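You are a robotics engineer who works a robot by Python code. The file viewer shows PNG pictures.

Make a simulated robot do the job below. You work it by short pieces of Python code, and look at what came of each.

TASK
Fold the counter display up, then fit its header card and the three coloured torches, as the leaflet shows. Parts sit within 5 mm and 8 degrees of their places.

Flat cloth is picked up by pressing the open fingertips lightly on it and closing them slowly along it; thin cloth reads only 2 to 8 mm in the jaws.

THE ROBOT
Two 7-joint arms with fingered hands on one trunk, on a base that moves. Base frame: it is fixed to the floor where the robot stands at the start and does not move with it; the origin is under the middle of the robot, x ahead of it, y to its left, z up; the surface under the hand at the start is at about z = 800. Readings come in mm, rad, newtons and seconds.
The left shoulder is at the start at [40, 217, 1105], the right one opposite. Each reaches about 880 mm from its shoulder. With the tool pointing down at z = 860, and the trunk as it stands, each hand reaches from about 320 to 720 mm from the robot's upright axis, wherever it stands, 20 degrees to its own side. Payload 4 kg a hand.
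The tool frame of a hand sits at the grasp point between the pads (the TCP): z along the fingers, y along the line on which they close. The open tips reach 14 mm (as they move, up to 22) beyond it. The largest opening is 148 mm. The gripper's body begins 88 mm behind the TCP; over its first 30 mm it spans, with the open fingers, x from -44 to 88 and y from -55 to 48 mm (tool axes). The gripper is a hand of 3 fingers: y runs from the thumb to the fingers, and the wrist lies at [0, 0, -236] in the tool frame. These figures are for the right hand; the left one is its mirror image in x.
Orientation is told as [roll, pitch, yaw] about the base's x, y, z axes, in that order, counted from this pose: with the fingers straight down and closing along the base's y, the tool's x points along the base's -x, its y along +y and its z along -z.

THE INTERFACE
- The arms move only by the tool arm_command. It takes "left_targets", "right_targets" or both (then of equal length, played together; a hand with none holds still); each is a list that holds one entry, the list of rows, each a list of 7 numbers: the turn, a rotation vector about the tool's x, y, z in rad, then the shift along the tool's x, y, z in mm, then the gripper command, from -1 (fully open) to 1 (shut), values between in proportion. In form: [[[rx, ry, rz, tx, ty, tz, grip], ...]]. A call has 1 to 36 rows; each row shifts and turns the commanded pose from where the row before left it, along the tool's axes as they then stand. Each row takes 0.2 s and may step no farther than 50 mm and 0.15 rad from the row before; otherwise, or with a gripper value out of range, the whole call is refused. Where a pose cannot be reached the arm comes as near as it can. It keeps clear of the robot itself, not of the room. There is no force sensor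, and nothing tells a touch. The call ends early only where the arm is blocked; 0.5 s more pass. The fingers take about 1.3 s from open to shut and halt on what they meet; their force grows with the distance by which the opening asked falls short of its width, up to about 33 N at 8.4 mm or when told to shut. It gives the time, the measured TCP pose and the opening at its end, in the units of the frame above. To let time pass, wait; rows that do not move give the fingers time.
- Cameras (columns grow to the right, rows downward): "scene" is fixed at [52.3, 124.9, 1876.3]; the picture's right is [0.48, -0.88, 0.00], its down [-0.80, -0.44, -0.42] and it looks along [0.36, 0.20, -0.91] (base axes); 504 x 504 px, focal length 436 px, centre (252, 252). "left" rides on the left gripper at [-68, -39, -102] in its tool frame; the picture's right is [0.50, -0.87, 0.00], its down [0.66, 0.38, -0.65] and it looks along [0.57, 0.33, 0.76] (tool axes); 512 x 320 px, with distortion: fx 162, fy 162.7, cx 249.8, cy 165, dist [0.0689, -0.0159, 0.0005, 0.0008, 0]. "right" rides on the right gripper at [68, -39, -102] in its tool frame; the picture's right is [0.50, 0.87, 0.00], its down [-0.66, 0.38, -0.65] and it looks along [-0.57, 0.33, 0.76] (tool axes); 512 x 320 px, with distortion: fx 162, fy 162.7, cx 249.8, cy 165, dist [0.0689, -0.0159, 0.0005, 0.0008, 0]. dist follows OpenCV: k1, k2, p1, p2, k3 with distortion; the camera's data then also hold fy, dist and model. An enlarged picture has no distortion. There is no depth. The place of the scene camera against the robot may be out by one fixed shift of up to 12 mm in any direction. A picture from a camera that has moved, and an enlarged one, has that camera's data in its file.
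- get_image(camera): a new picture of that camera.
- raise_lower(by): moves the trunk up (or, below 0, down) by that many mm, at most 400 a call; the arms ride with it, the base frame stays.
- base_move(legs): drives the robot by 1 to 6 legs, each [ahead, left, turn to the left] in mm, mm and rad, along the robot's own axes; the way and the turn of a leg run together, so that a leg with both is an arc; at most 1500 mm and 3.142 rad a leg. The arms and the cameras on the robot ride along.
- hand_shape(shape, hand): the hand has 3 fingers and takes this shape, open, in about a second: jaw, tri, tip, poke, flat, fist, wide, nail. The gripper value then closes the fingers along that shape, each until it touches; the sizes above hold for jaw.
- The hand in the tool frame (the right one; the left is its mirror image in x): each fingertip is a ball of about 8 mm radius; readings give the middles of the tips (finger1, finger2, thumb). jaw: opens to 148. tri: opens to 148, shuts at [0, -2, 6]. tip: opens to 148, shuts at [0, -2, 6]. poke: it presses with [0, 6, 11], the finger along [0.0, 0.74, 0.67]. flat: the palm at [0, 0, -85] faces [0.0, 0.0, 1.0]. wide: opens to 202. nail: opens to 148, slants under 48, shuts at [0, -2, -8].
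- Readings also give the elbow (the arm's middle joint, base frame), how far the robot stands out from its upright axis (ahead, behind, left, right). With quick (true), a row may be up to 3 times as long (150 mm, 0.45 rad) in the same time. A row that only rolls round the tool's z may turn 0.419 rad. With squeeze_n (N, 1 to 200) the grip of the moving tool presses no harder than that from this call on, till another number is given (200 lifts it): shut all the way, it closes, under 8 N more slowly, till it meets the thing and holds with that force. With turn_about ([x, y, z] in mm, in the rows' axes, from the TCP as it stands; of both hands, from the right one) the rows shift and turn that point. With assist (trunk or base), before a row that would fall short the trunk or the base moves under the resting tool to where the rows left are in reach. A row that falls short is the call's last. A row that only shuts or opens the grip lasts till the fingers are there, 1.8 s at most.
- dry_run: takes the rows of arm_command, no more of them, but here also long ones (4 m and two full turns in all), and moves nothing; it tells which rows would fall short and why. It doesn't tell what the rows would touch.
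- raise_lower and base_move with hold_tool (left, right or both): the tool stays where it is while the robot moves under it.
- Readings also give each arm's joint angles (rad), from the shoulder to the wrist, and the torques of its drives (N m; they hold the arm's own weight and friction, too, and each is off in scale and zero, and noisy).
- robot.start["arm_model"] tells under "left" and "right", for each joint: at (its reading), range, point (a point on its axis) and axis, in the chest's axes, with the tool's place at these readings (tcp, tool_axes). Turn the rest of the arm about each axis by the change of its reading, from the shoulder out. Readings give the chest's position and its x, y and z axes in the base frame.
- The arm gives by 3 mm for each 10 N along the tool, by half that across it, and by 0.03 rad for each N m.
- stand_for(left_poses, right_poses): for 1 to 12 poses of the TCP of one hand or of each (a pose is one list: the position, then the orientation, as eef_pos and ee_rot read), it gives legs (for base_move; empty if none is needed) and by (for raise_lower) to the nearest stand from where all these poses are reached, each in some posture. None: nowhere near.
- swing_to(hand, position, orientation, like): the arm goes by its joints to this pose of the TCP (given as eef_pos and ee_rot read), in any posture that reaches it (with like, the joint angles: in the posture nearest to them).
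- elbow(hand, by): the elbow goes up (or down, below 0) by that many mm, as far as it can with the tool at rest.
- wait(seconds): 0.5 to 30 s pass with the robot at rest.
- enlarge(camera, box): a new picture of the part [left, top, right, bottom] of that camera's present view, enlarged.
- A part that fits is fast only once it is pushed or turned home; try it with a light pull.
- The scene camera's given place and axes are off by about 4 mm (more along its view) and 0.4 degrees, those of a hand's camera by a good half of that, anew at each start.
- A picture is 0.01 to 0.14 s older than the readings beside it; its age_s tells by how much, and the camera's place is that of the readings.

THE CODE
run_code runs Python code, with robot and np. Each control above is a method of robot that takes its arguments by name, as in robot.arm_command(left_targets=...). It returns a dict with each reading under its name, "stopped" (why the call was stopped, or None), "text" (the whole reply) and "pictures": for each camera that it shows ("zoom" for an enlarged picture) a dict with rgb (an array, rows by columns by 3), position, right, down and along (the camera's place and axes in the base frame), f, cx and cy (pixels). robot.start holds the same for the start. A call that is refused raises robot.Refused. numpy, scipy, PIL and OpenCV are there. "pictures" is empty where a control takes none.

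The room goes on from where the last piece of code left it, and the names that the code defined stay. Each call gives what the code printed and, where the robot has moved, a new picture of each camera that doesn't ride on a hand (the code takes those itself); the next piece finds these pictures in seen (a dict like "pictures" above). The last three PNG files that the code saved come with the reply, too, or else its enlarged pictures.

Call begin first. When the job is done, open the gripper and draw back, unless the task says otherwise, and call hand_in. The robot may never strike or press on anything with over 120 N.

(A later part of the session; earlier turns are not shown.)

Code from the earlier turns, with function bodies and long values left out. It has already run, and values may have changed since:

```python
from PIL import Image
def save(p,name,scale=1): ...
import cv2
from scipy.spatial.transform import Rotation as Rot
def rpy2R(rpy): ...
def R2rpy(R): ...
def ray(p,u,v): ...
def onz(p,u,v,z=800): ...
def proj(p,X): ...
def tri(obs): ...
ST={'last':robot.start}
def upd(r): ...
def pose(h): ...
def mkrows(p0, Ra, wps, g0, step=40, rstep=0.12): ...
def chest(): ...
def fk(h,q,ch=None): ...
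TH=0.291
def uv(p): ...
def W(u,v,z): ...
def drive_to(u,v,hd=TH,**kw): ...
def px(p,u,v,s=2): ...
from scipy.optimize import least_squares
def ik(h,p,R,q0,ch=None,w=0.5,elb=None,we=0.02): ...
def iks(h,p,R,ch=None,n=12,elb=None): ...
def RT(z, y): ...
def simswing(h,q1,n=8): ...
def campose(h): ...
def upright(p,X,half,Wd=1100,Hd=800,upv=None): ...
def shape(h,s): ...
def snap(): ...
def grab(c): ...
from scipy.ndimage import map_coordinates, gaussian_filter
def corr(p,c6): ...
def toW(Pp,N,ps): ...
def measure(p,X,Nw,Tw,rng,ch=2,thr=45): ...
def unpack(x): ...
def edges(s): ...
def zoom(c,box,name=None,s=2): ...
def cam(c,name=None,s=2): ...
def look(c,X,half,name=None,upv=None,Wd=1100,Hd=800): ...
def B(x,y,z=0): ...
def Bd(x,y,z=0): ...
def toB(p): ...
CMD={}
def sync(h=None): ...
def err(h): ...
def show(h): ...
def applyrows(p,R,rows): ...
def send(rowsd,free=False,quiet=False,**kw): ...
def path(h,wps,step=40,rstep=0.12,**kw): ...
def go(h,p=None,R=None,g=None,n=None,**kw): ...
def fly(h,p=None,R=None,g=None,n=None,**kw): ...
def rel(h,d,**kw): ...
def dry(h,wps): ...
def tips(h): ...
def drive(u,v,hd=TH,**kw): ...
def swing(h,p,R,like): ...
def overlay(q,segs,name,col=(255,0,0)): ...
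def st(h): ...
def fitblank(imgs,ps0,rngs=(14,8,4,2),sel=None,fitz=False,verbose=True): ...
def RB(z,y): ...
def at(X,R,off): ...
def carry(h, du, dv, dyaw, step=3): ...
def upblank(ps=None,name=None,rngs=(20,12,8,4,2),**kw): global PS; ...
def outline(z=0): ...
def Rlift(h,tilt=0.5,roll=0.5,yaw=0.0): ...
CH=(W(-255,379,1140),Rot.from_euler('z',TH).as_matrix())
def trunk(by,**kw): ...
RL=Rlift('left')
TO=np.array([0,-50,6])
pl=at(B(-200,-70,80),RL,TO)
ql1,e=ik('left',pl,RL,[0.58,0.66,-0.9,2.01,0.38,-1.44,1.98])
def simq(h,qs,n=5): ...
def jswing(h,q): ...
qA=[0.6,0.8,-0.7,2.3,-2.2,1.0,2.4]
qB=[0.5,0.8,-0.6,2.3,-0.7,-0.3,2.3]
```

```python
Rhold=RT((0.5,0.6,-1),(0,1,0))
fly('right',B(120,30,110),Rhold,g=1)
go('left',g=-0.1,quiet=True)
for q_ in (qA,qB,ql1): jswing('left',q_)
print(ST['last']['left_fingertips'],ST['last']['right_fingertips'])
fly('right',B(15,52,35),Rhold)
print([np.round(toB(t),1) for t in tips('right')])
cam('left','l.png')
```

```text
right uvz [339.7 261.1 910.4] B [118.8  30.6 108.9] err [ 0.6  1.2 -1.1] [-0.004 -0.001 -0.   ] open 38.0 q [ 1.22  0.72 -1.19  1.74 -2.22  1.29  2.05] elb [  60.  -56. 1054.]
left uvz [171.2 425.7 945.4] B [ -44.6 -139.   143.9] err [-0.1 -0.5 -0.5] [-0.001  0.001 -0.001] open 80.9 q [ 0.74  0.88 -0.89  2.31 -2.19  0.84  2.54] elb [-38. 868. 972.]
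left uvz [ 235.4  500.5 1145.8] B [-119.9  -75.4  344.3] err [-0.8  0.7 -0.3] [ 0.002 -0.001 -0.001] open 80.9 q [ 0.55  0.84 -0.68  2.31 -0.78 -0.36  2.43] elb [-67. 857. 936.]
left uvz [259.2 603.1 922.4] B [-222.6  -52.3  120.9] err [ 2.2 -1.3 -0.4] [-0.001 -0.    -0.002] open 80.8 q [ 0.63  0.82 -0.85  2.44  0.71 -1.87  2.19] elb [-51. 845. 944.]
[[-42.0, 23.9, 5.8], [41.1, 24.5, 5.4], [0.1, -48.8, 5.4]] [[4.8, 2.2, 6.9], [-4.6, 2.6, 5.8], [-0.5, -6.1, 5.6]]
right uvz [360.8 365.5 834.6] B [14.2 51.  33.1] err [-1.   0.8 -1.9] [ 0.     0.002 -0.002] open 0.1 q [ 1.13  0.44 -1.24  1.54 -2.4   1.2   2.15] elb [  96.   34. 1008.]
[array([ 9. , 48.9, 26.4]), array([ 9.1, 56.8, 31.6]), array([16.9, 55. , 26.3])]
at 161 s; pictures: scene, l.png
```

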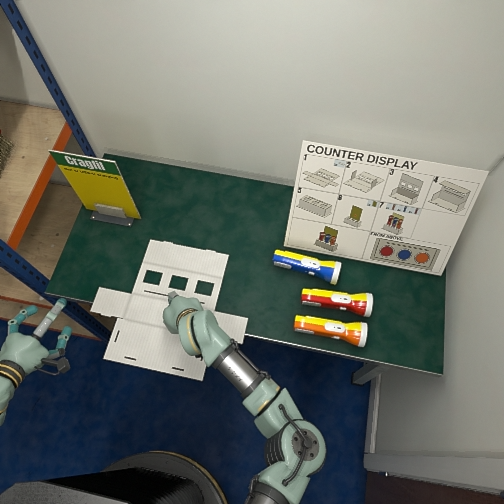

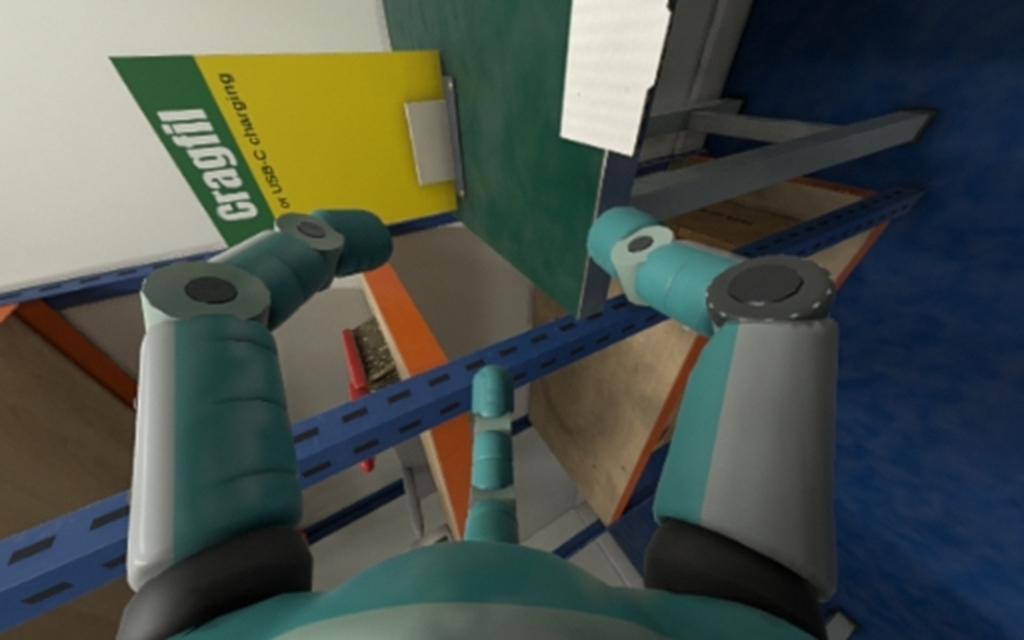

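```python
st('right')
for dz in (-14,-2.5,-1.5,-1.5):
    rel('right',[0,0,dz],quiet=True,step=8);st('right')
TO=np.array([0,-48.8,5.5])
pp=at(B(-182,10,-14),RL,TO)
print('cam',toB(pp+RL@[-68,-39,-102]),'f',toB(pp+RL@[-42,24,6]),toB(pp+RL@[42,24,6]),'thumb knuckle',toB(pp+RL@[0,-62,-42]),'base',toB(pp+RL@[0,-40,-85]))
fly('left',at(B(-190,-35,20),RL,TO),RL)
fly('left',at(B(-184,-25,-15),RL,TO),RL)
print([np.round(toB(t),1) for t in tips('left')])
q=look('right',B(-170,0),70,'a.png')
overlay(q,outline(),'a.png')
cam('left','l.png')
```

```text
right err [-0.594  0.476 -1.163] [ 0.     0.001 -0.001] tipz [26.4, 31.6, 26.3] [[4.8, 2.2, 6.9], [-4.6, 2.6, 5.8], [-0.5, -6.1, 5.6]] [16.82, 1.66, 7.66, 1.79, 0.02, -0.46, -0.09]
right err [1.408 1.234 0.437] [ 0.002  0.001 -0.   ] tipz [14.0, 19.2, 13.9] [[4.8, 2.2, 6.9], [-4.6, 2.6, 5.8], [-0.5, -6.1, 5.6]] [16.92, 1.62, 7.59, 1.99, 0.05, -0.42, -0.07]
right err [0.23  0.438 0.237] [ 0.002  0.001 -0.   ] tipz [11.3, 16.5, 11.2] [[4.8, 2.2, 6.9], [-4.6, 2.6, 5.8], [-0.5, -6.1, 5.6]] [16.72, 1.74, 7.26, 2.53, -0.12, -0.47, 0.01]
right err [1.073 0.812 1.437] [ 0.005 -0.     0.001] tipz [11.6, 15.4, 11.7] [[4.9, 3.1, 6.6], [-4.5, 2.8, 6.9], [-0.3, -4.8, 5.1]] [15.36, 2.0, 6.37, 1.52, 0.04, -0.14, -0.11]
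right err [0.948 0.745 2.637] [ 0.005 -0.     0.001] tipz [12.0, 15.1, 11.4] [[5.0, 3.6, 5.9], [-4.5, 2.8, 6.9], [-0.3, -4.8, 5.1]] [14.73, 1.27, 6.05, 1.04, -0.2, -0.09, -0.01]
cam [-126.495  -64.195   73.696] f [-180.333   50.735   59.498] [-253.911   30.905   24.156] thumb knuckle [-175.337  -37.193   -1.393] base [-185.682  -65.747   36.165]
left uvz [290.4 595.1 862.2] B [-214.8  -21.    60.7] err [-1.6  1.3  0.4] [-0.002  0.    -0.002] open 80.8 q [ 0.58  0.77 -0.94  2.23  0.46 -1.6   2.11] elb [-52. 835. 922.]
left uvz [303.7 587.7 825.6] B [-207.5   -7.7   24.1] err [ 1.7  0.  -1.2] [-0.002  0.    -0.002] open 80.8 q [ 0.57  0.74 -0.99  2.12  0.34 -1.49  2.11] elb [-54. 824. 912.]
[array([-182.3,   17.2,   57.4]), array([-255.4,   -2.4,   23. ]), array([-184. ,  -23.4,  -16.1])]
at 167 s; pictures: scene, a.png, l.png
```

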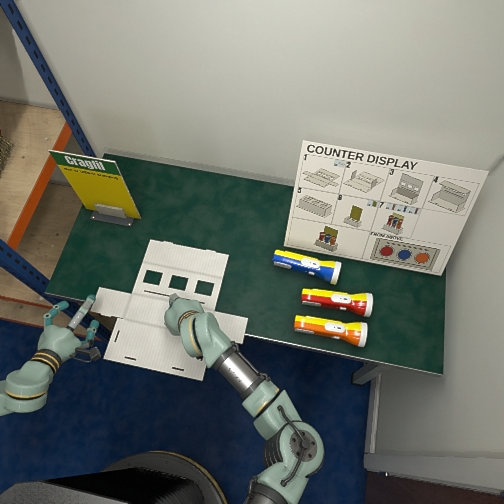

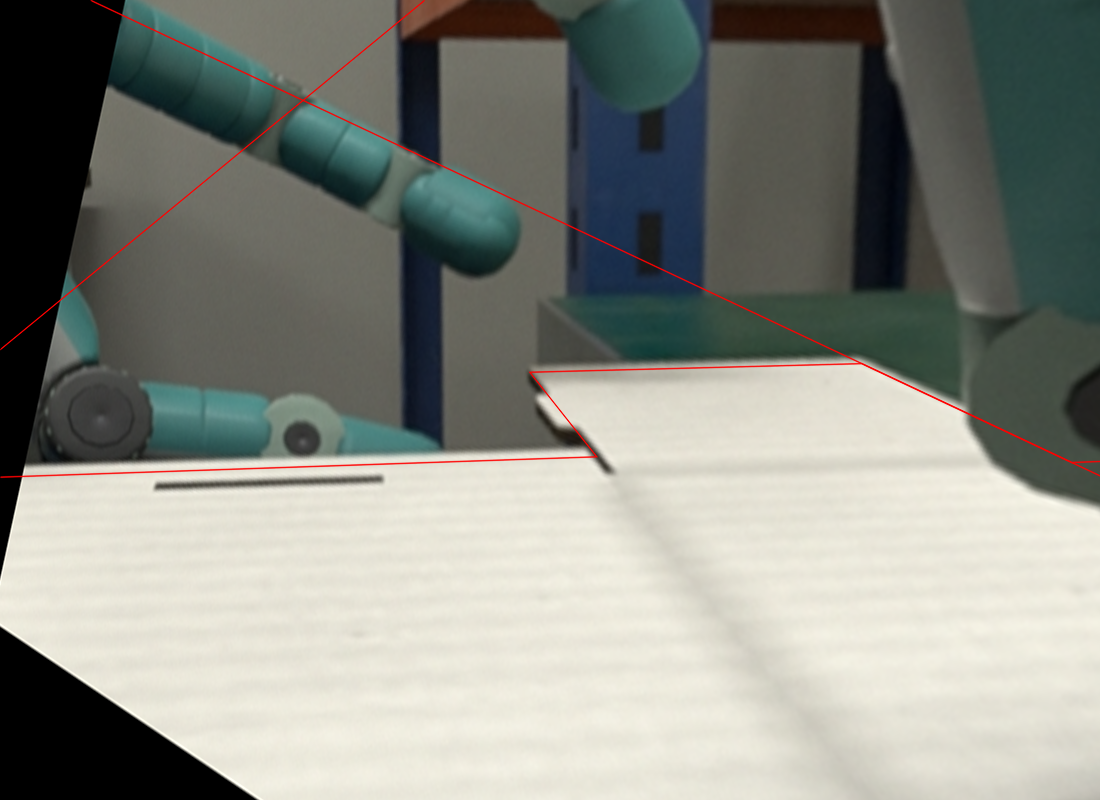

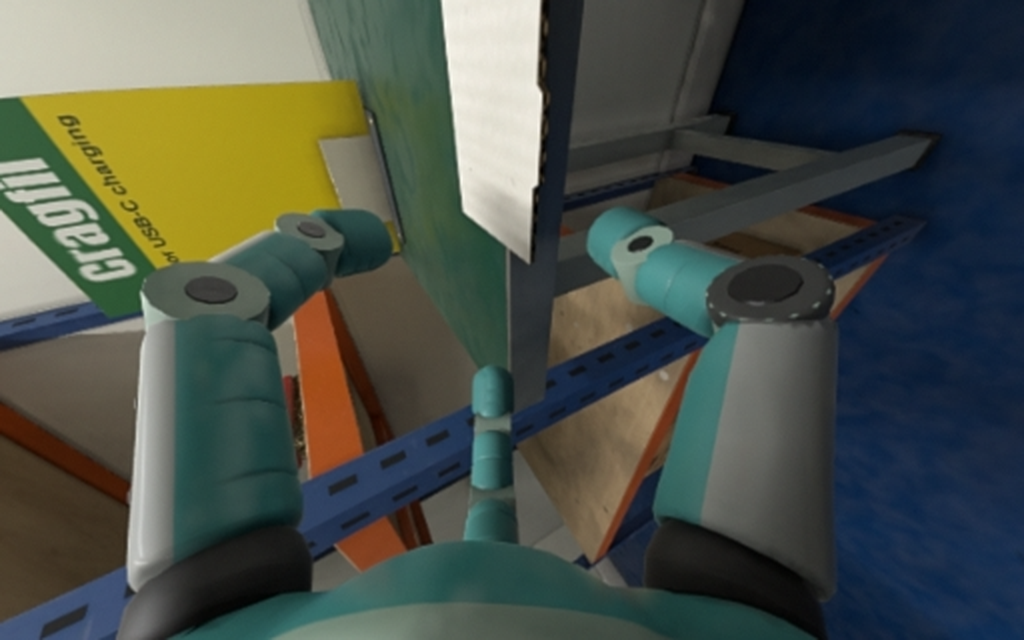

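```python
def overlay(q,segs,name,col=(255,0,0)):
    im=q['rgb'].copy()
    for a,b in segs:
        a=np.array(a,float);b=np.array(b,float);da=(a-q['position'])@q['along'];db=(b-q['position'])@q['along']
        if da<20 and db<20: continue
        if da<20: a=a+(b-a)*(20-da)/(db-da)
        if db<20: b=b+(a-b)*(20-db)/(da-db)
        m=np.clip(proj(q,[a,b]),-30000,30000); cv2.line(im,tuple(int(x) for x in np.round(m[0]*16)),tuple(int(x) for x in np.round(m[1]*16)),col,1,cv2.LINE_AA,4)
    if name: Image.fromarray(im).save(name)
    return im
rel('right',[0,0,-1],quiet=True)
def wingpt(sg,deg,r=72,off=12.5,Y=11):
    a=np.radians(deg); return B(sg*(110.5+r*np.cos(a)+off*np.sin(a)),Y,r*np.sin(a)-off*np.cos(a))
path('left',[(at(B(-183,-25,-19),RL,TO),RL),(at(B(-183,11,-19),RL,TO),RL)],step=12)
print([np.round(toB(t),1) for t in tips('left')])
path('left',[(at(wingpt(-1,d),RL,TO),RL) for d in range(0,36,5)],step=12)
st('right')
q=look('right',B(-150,10,20),70,'a.png')
cam('left','l.png')
```

```text
left uvz [337.  586.4 822.3] B [-206.4   25.6   20.8] err [-0.9 -0.1 -0.5] [-0.003 -0.001  0.001] open 80.8 q [ 0.62  0.7  -0.99  2.    0.35 -1.4   2.05] elb [-38. 811. 913.]
[array([-181.3,   50.6,   54.1]), array([-254.3,   30.8,   19.6]), array([-182.9,   10. ,  -19.4])]
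left uvz [337.  580.1 872.8] B [-200.2   25.6   71.3] err [-0.9  0.  -0. ] [-0.001 -0.    -0.   ] open 80.8 q [ 0.69  0.69 -0.94  2.09  0.51 -1.57  2.05] elb [-16. 811. 929.]
right err [0.987 0.525 3.437] [ 0.004 -0.005  0.003] tipz [11.8, 15.0, 11.3] [[5.0, 3.6, 5.9], [-4.5, 2.8, 6.9], [-0.3, -4.8, 5.1]] [13.97, 1.87, 4.8, 0.97, -0.09, 0.23, -0.03]
at 171 s; pictures: scene, a.png, l.png
```

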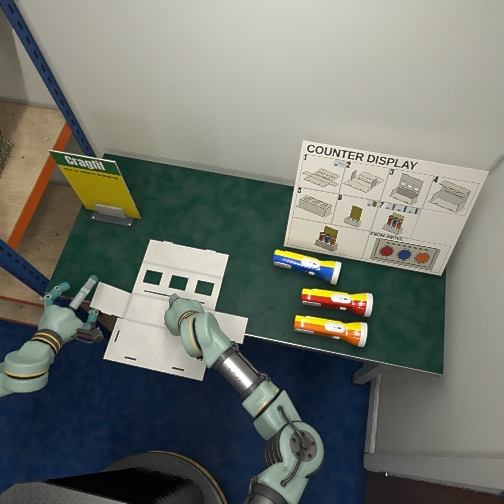

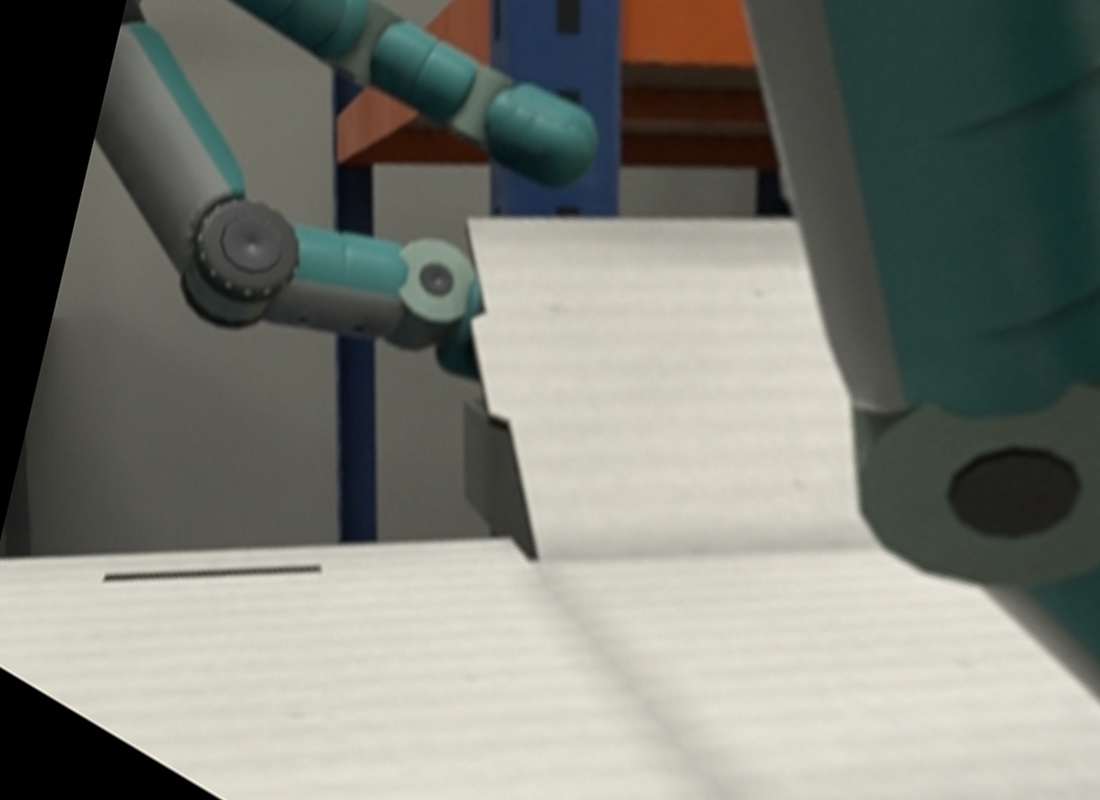

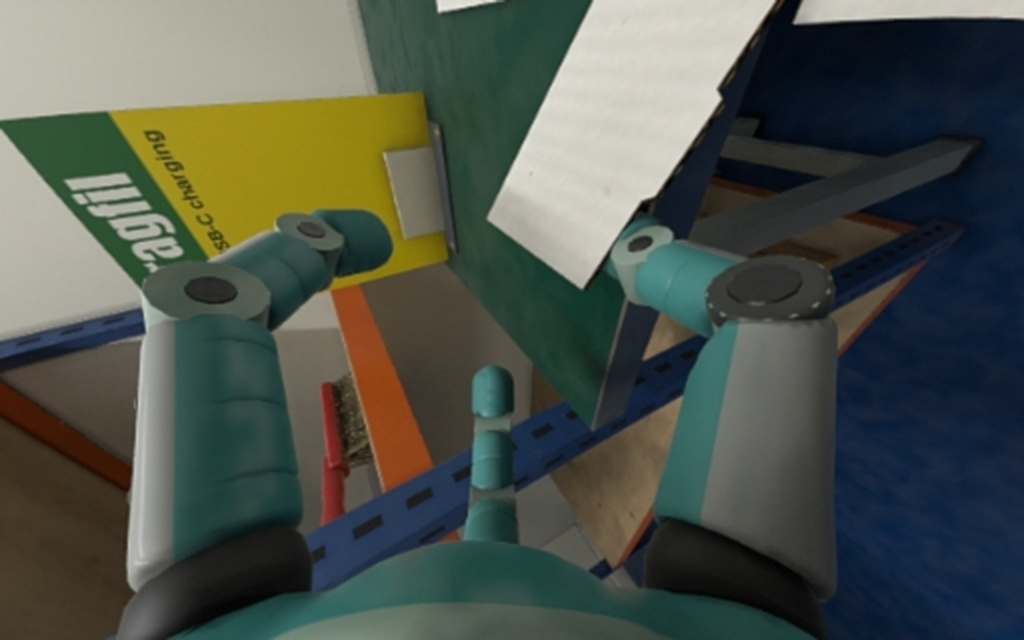

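```python
path('left',[(at(wingpt(-1,d,Y=min(20,11+(d-35)*0.4),r=70),RL,TO),RL) for d in range(40,91,5)],step=12)
st('right')
q1=look('left',B(-125,10,45),60,'a.png')
path('left',[(at(wingpt(-1,d,Y=20,r=70),RL,TO),RL) for d in range(80,39,-10)],step=14)
upd(robot.wait(seconds=1))
q2=look('left',B(-125,10,45),60,'b.png')
q3=look('scene',B(-100,10,20),110,'c.png')
```

```text
left uvz [345.7 527.5 910.3] B [-147.6   34.7  108.8] err [-0.8  1.1 -1.5] [-0.001 -0.    -0.   ] open 80.8 q [ 0.78  0.52 -0.93  2.09  0.61 -1.8   2.08] elb [ 24. 761. 926.]
right err [-1.245  1.089  3.837] [ 0.007 -0.006  0.003] tipz [12.2, 15.4, 11.6] [[5.0, 3.6, 5.9], [-4.5, 2.8, 6.9], [-0.3, -4.8, 5.1]] [13.22, 2.07, 4.3, 1.32, 0.27, 0.61, -0.04]
left uvz [346.2 576.4 877.1] B [-196.5   34.9   75.6] err [-0.6  0.9 -0.1] [-0.001 -0.    -0.   ] open 81.0 q [ 0.71  0.67 -0.94  2.07  0.52 -1.57  2.04] elb [-10. 805. 931.]
at 176 s; pictures: scene, a.png, b.png, c.png
```

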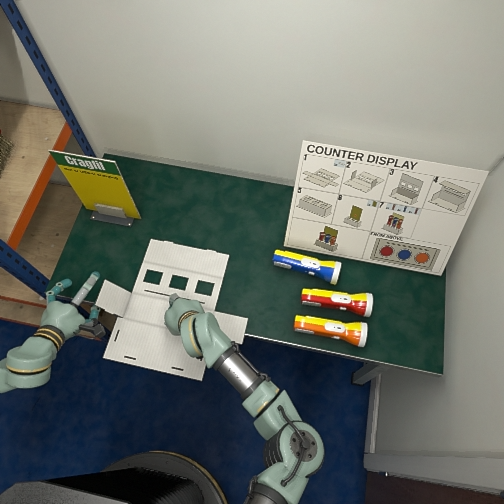

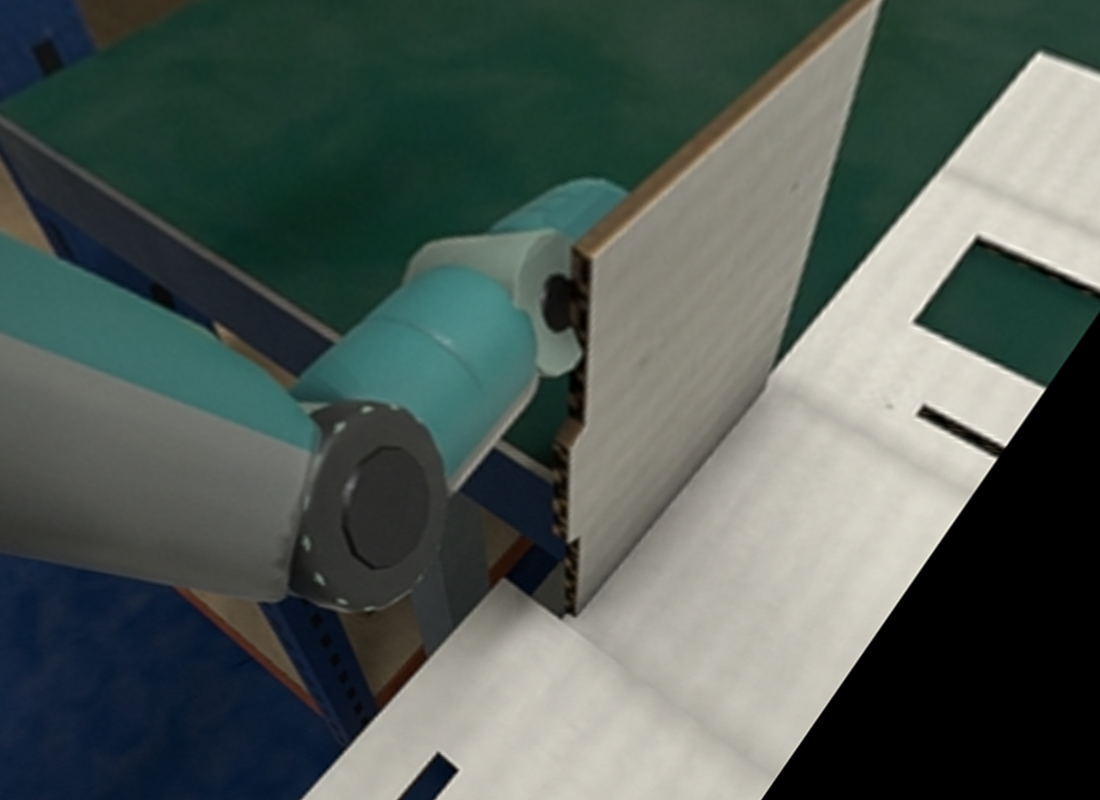

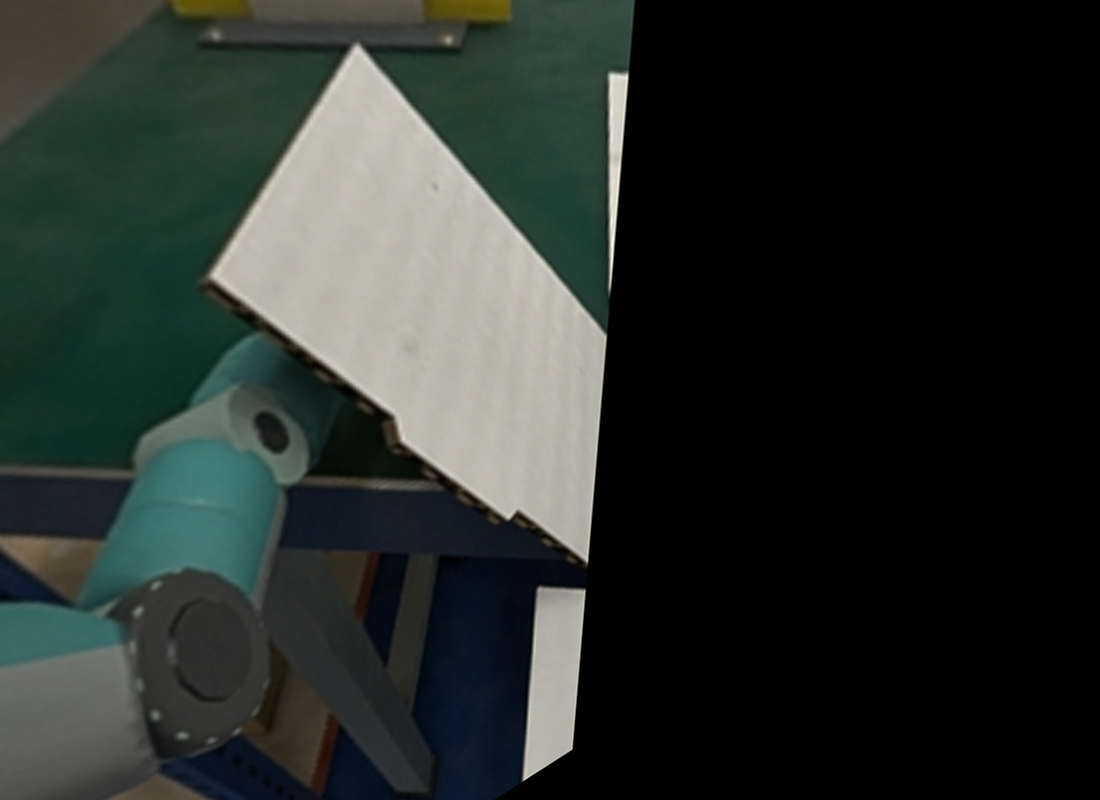

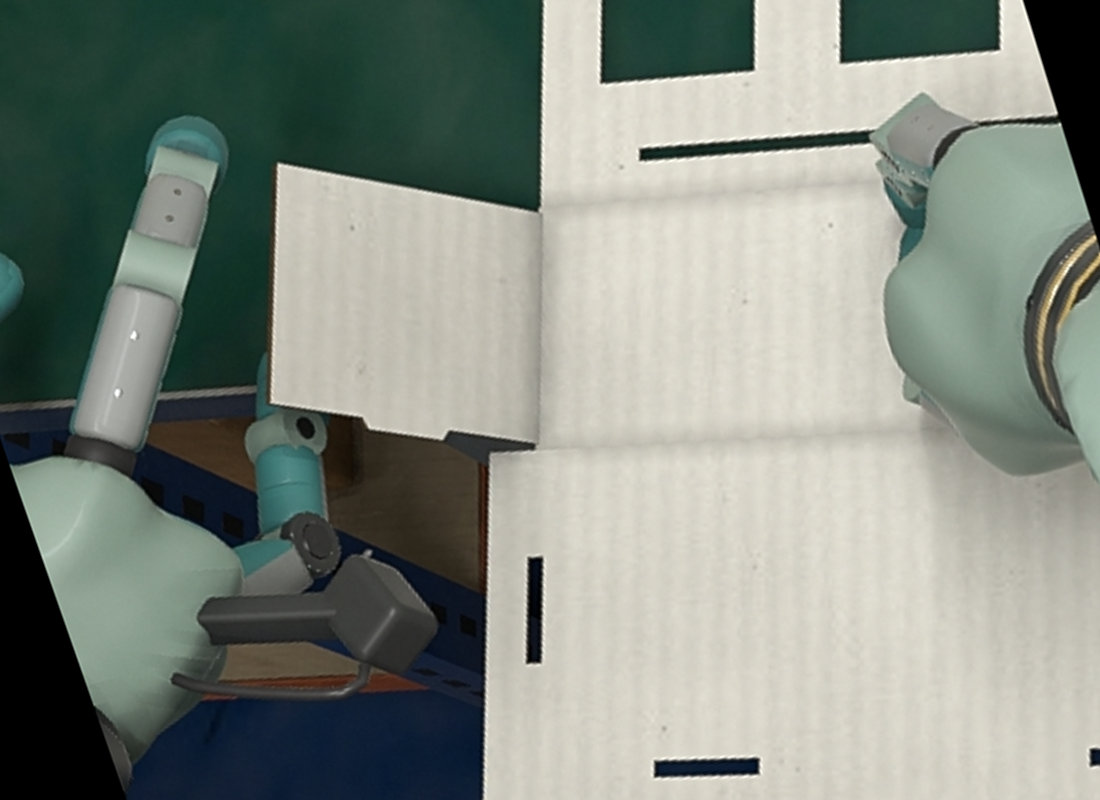

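```python
def onplane(p,u,v,X0,n):
    o,d=ray(p,u,v); return o+d*((np.array(X0)-o)@n)/(d@n)
def onY(p,u,v,Y): return toB(onplane(p,u,v,B(0,Y),Bd(0,1)))
def onX(p,u,v,X): return toB(onplane(p,u,v,B(X,0),Bd(1,0)))
def wang(b): return np.degrees(np.arctan2(b[2],abs(b[0])-110.5)),np.hypot(b[2],abs(b[0])-110.5)
for q,a in [(q1,(592,258)),(q1,(578,612)),(q2,(211,277)),(q3,(273,403))]:
    b=onY(q,*a,0.5);print(b,wang(b))
b=onY(q2,357,43,67.3);print(b,wang(b))
b=onY(q3,279,164,67.3);print(b,wang(b))
print(toB(tri([(q2,211,277),(q3,273,403)])[0]),toB(tri([(q2,357,43),(q3,279,164)])[0]))
print([np.round(toB(t),1) for t in tips('left')])
print(toB(onz(q3,540,211,801.5)),toB(onz(q3,536,447,801.5)))
```

```text
[-112.08     0.5     88.459] (np.float64(88.97704957635648), np.float64(88.47351122788562))
[-111.319    0.5      5.375] (np.float64(81.33576088530624), np.float64(5.43733716494787))
[-161.502    0.5     74.13 ] (np.float64(55.471921287145925), np.float64(89.9800568835765))
[-156.563    0.5     80.331] (np.float64(60.1696563878493), np.float64(92.60086387605519))
[-161.811   67.3     73.219] (np.float64(54.97756576579117), np.float64(89.40872340352539))
[-157.972   67.3     76.375] (np.float64(58.1364480138912), np.float64(89.9265848947504))
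[-160.92     1.727   73.164] [-160.965   68.366   72.47 ]
[array([-171.3,   60. ,  108.9]), array([-244.4,   40.3,   74.5]), array([-173.1,   19.3,   35.4])]
[-110.318   69.256   -0.039] [-110.988    1.151   -0.039]
at 176 s; pictures: none, as the robot has not moved
```

```python
def arc(h,sg,d0,d1,stepd=6,R=None,Y=22,r=70,**kw):
    R=R if R is not None else CMD[h][1]
    n=int(np.ceil(abs(d1-d0)/stepd))
    return path(h,[(at(wingpt(sg,d,Y=Y,r=r),R,TO),R) for d in np.linspace(d0,d1,n+1)[1:]],step=14,**kw)
arc('left',-1,40,120)
st('right')
q1=look('left',B(-95,10,45),60,'a.png')
arc('left',-1,120,70,8)
upd(robot.wait(seconds=1))
q2=look('left',B(-115,0,45),60,'b.png')
```

```text
left uvz [348.7 489.6 909.8] B [-109.8   38.   108.3] err [ 0.5 -0.1  1.2] [-0.001 -0.    -0.   ] open 80.6 q [ 0.78  0.42 -0.95  2.05  0.59 -1.87  2.11] elb [ 33. 724. 917.]
right err [-1.303  0.897  3.737] [ 0.007 -0.006  0.003] tipz [12.1, 15.3, 11.5] [[5.0, 3.6, 5.9], [-4.5, 2.8, 6.9], [-0.3, -4.8, 5.1]] [13.41, 1.9, 4.57, 1.41, 0.28, 0.62, -0.07]
left uvz [348.1 550.  904.5] B [-170.2   37.   103. ] err [-0.5  0.5  1.2] [-0.003  0.    -0.002] open 81.2 q [ 0.77  0.6  -0.93  2.09  0.61 -1.72  2.07] elb [ 12. 782. 930.]
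at 182 s; pictures: scene, a.png, b.png
```

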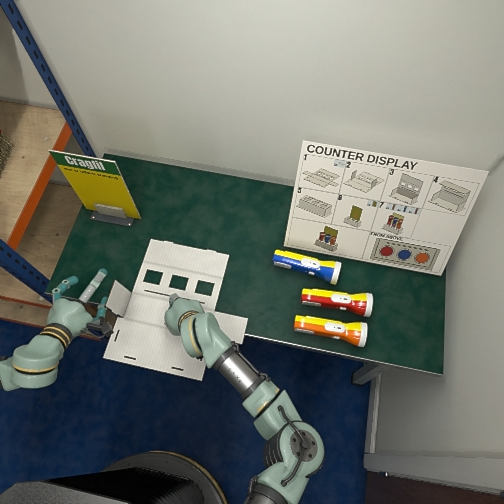

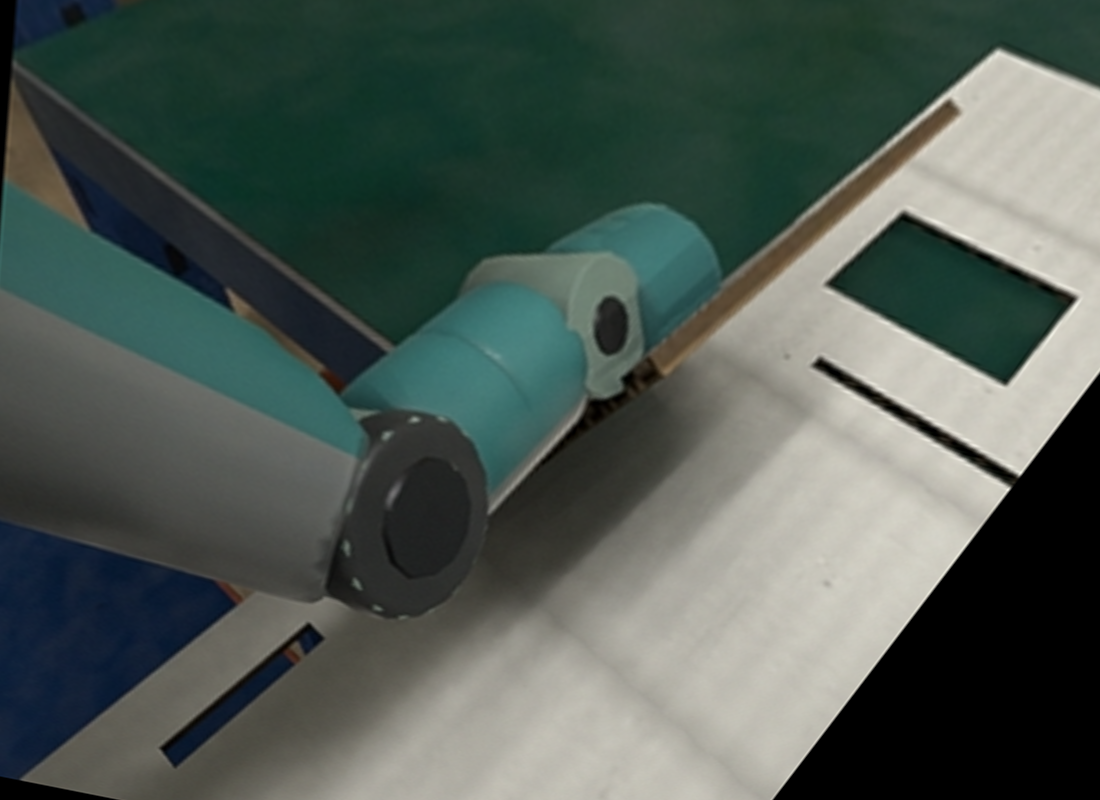

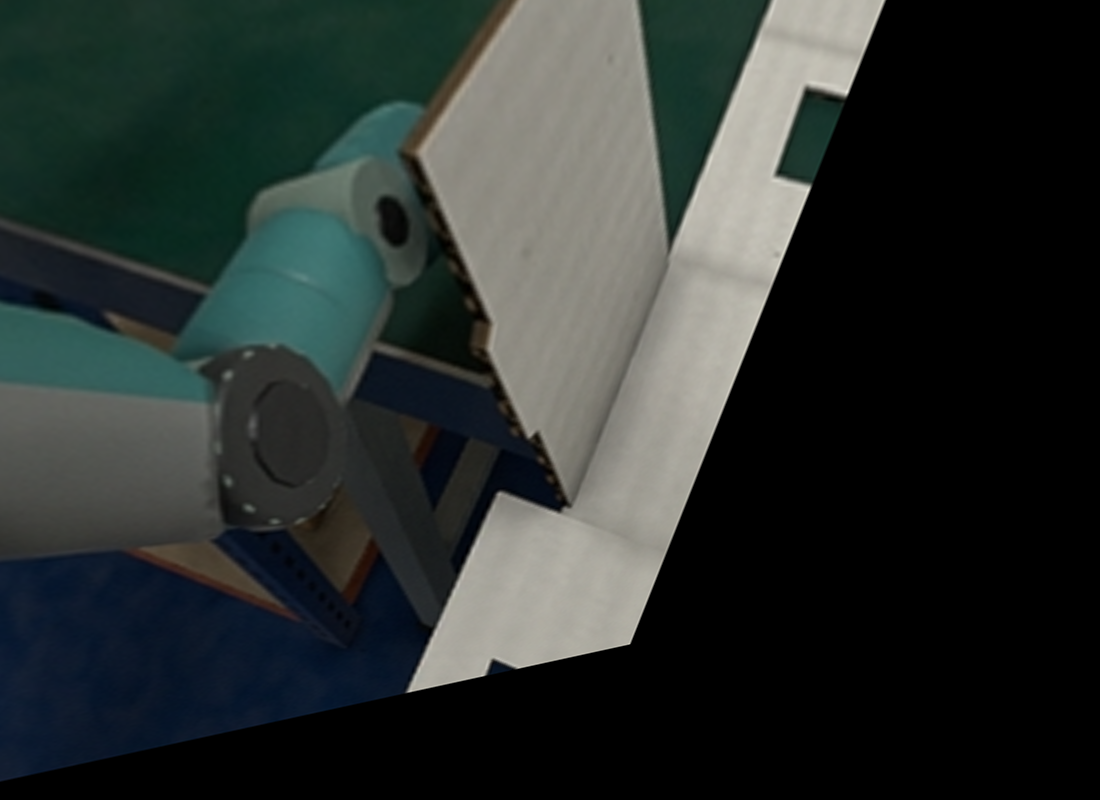

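```python
z=upblank(sel=lambda P:(P[:,1]>0)&(P[:,0]>-112),rngs=(6,3,2))
def lang(q,a,b,sg):
    A=onY(q,*a,1.5);Bb=onY(q,*b,1.5);d=A-Bb;print(A,Bb,'angle',np.degrees(np.arctan2(d[2],sg*d[0])))
lang(q2,(419,153),(570,505),-1)
print(wang(onY(q1,665,376,1.5)))
q3=look('scene',B(-100,10,20),110,'c.png')
```

```text
blank [310.8 380.7 801.5] yaw-TH -0.0154 n 64 med 0.12
vs guess [-0.6  0.8  0. ] -0.0083
[-131.356    1.5     84.616] [-111.233    1.5     -2.094] angle 76.9346163271762
(np.float64(117.8588368805615), np.float64(85.15374729426249))
at 182 s; pictures: c.png
```

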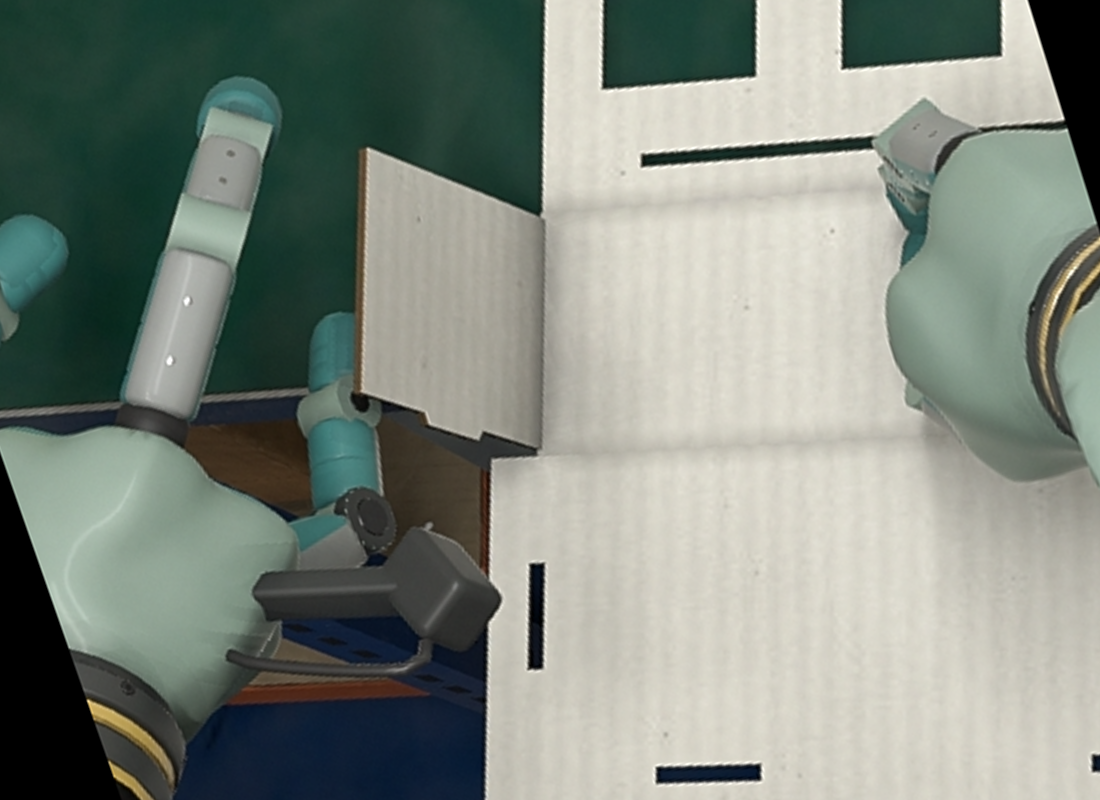

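```python
def linefit(q,a,b,rng=6,n=30,sign=0):
    # refine an image line from a to b on the strongest edge; sign>0: brighter on the right of a->b
    g=gaussian_filter(q['rgb'].astype(float).mean(2),1.2);a=np.array(a,float);b=np.array(b,float);t=(b-a)/np.linalg.norm(b-a);nn=np.array([-t[1],t[0]])
    ss=np.arange(-rng,rng+.01,.25);pts=[]
    for k in np.linspace(0,1,n):
        c=a+(b-a)*k;pr=map_coordinates(g,[c[1]+ss*nn[1],c[0]+ss*nn[0]],order=1);d=np.gradient(pr)
        d=np.abs(d) if sign==0 else d*sign;j=np.argmax(d)
        if 0<j<len(ss)-1: pts.append((k,ss[j]))
    pts=np.array(pts);so=least_squares(lambda c:c[0]+c[1]*pts[:,0]-pts[:,1],[np.median(pts[:,1]),0],loss='cauchy',f_scale=0.5).x
    return a+so[0]*nn,b+(so[0]+so[1])*nn
arc('left',-1,70,132,r=68)
st('right')
arc('left',-1,132,72,8)
upd(robot.wait(seconds=1))
q2=look('left',B(-112,0,45),55,'b.png')
```

```text
left uvz [349.8 478.  900.9] B [-98.   37.5  99.4] err [0.1 0.  0.2] [-0.001  0.001  0.   ] open 80.2 q [ 0.78  0.39 -0.97  2.02  0.56 -1.86  2.11] elb [ 35. 710. 909.]
right err [-1.399  0.926  3.737] [ 0.007 -0.006  0.003] tipz [12.1, 15.3, 11.5] [[5.0, 3.6, 5.9], [-4.5, 2.8, 6.9], [-0.3, -4.8, 5.1]] [13.42, 2.42, 4.42, 1.14, 0.23, 0.58, -0.04]
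left uvz [350.8 547.8 903.8] B [-167.7   37.5  102.3] err [ 0.1  0.1 -0.7] [-0.003  0.    -0.002] open 81.0 q [ 0.77  0.58 -0.93  2.08  0.6  -1.71  2.06] elb [ 11. 777. 932.]
at 188 s; pictures: scene, b.png
```

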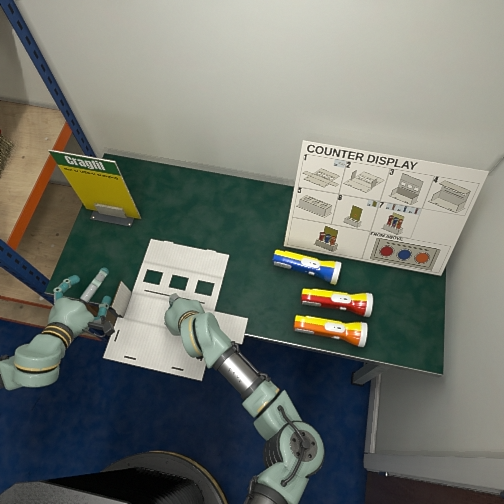

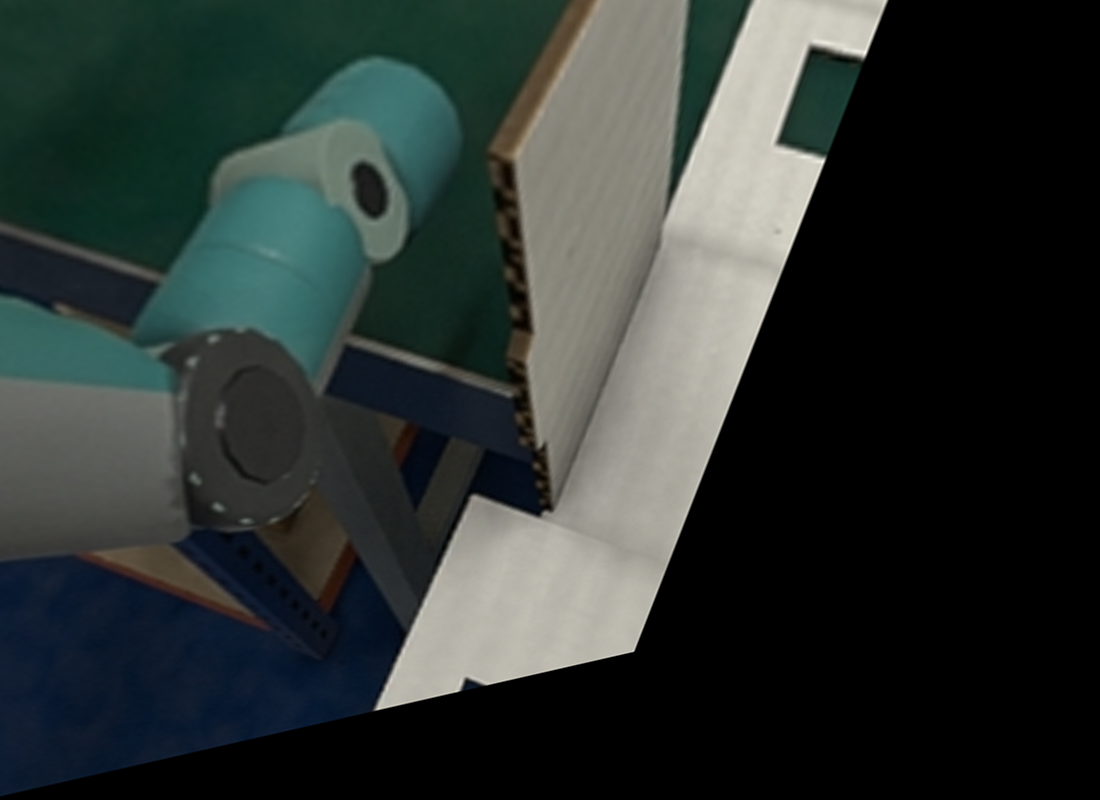

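```python
lang(q2,(515,162),(552,508),-1)
upd(robot.wait(seconds=10))
q2=look('left',B(-112,0,45),55,'b.png')
```

```text
[-116.095    1.5     87.159] [-112.076    1.5      0.758] angle 87.33671434031436
at 198 s; pictures: scene, b.png
```

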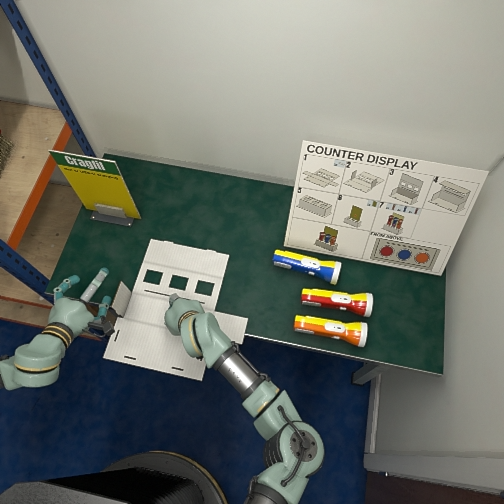

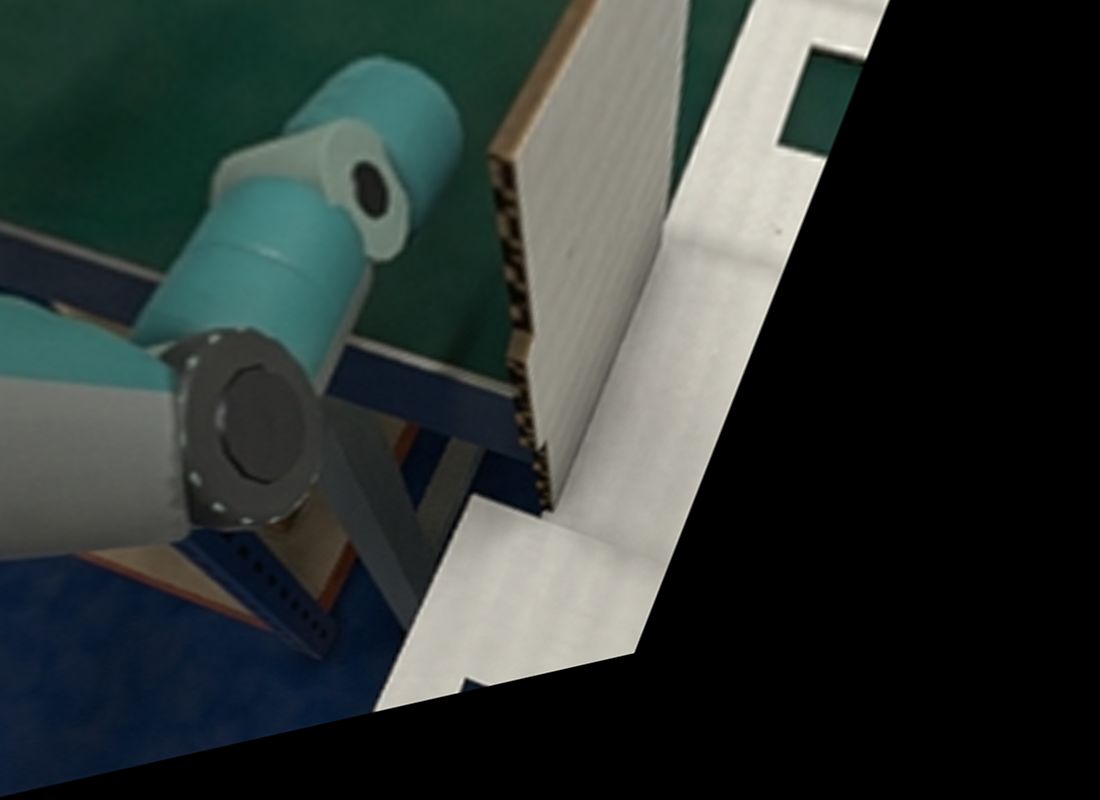

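```python
arc('left',-1,72,135.2,r=68)
arc('left',-1,135.2,72,8)
upd(robot.wait(seconds=0.5))
q2=look('left',B(-110,0,45),55,'b.png')
```

```text
left uvz [348.5 474.1 899.1] B [-94.1  36.3  97.6] err [-1.1 -0.6  0.6] [-0.001 -0.     0.001] open 80.4 q [ 0.78  0.39 -0.99  2.01  0.55 -1.86  2.13] elb [ 34. 710. 912.]
left uvz [349.6 547.5 904.5] B [-167.4   36.2  103. ] err [-1.1 -0.2  0. ] [-0.004 -0.001 -0.001] open 81.3 q [ 0.77  0.58 -0.92  2.08  0.6  -1.72  2.06] elb [ 12. 776. 927.]
at 204 s; pictures: scene, b.png
```

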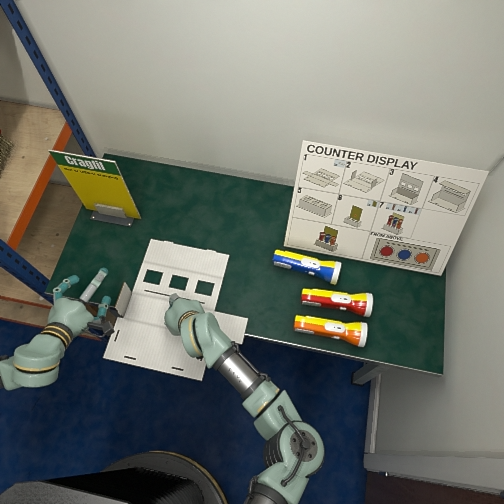

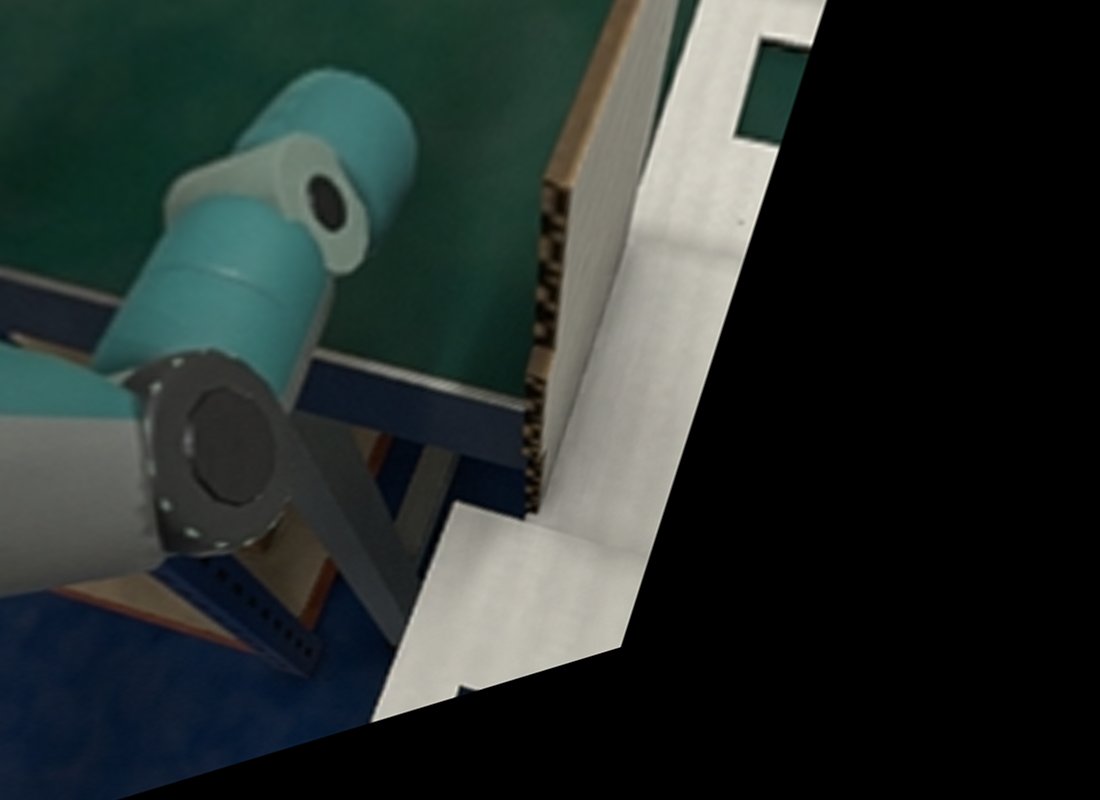

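```python
lang(q2,(568,189),(539,511),-1)
lang(q2,(543,183),(525,511),-1)
path('left',[(CMD['left'][0]+Bd(-25,-10,0),None),(CMD['left'][0]+Bd(-40,-70,20),None)],free=True)
q3=look('scene',B(-110,20,40),70,'c.png')
q4=look('left',B(-110,20,40),70,'b.png')
cam('left','l.png')
```

```text
[-108.589    1.5     85.442] [-112.511    1.5     -2.598] angle 92.55090488302955
[-111.11     1.5     85.483] [-115.323    1.5     -4.692] angle 92.67543258026514
left uvz [282.1 589.2 923.4] B [-208.1  -31.9  121.9] err [ 0.8  0.4 -1.1] [0.    0.001 0.   ] open 81.3 q [ 0.68  0.75 -0.86  2.36  0.7  -1.86  2.16] elb [-28. 831. 939.]
at 205 s; pictures: scene, c.png, b.png, l.png
```

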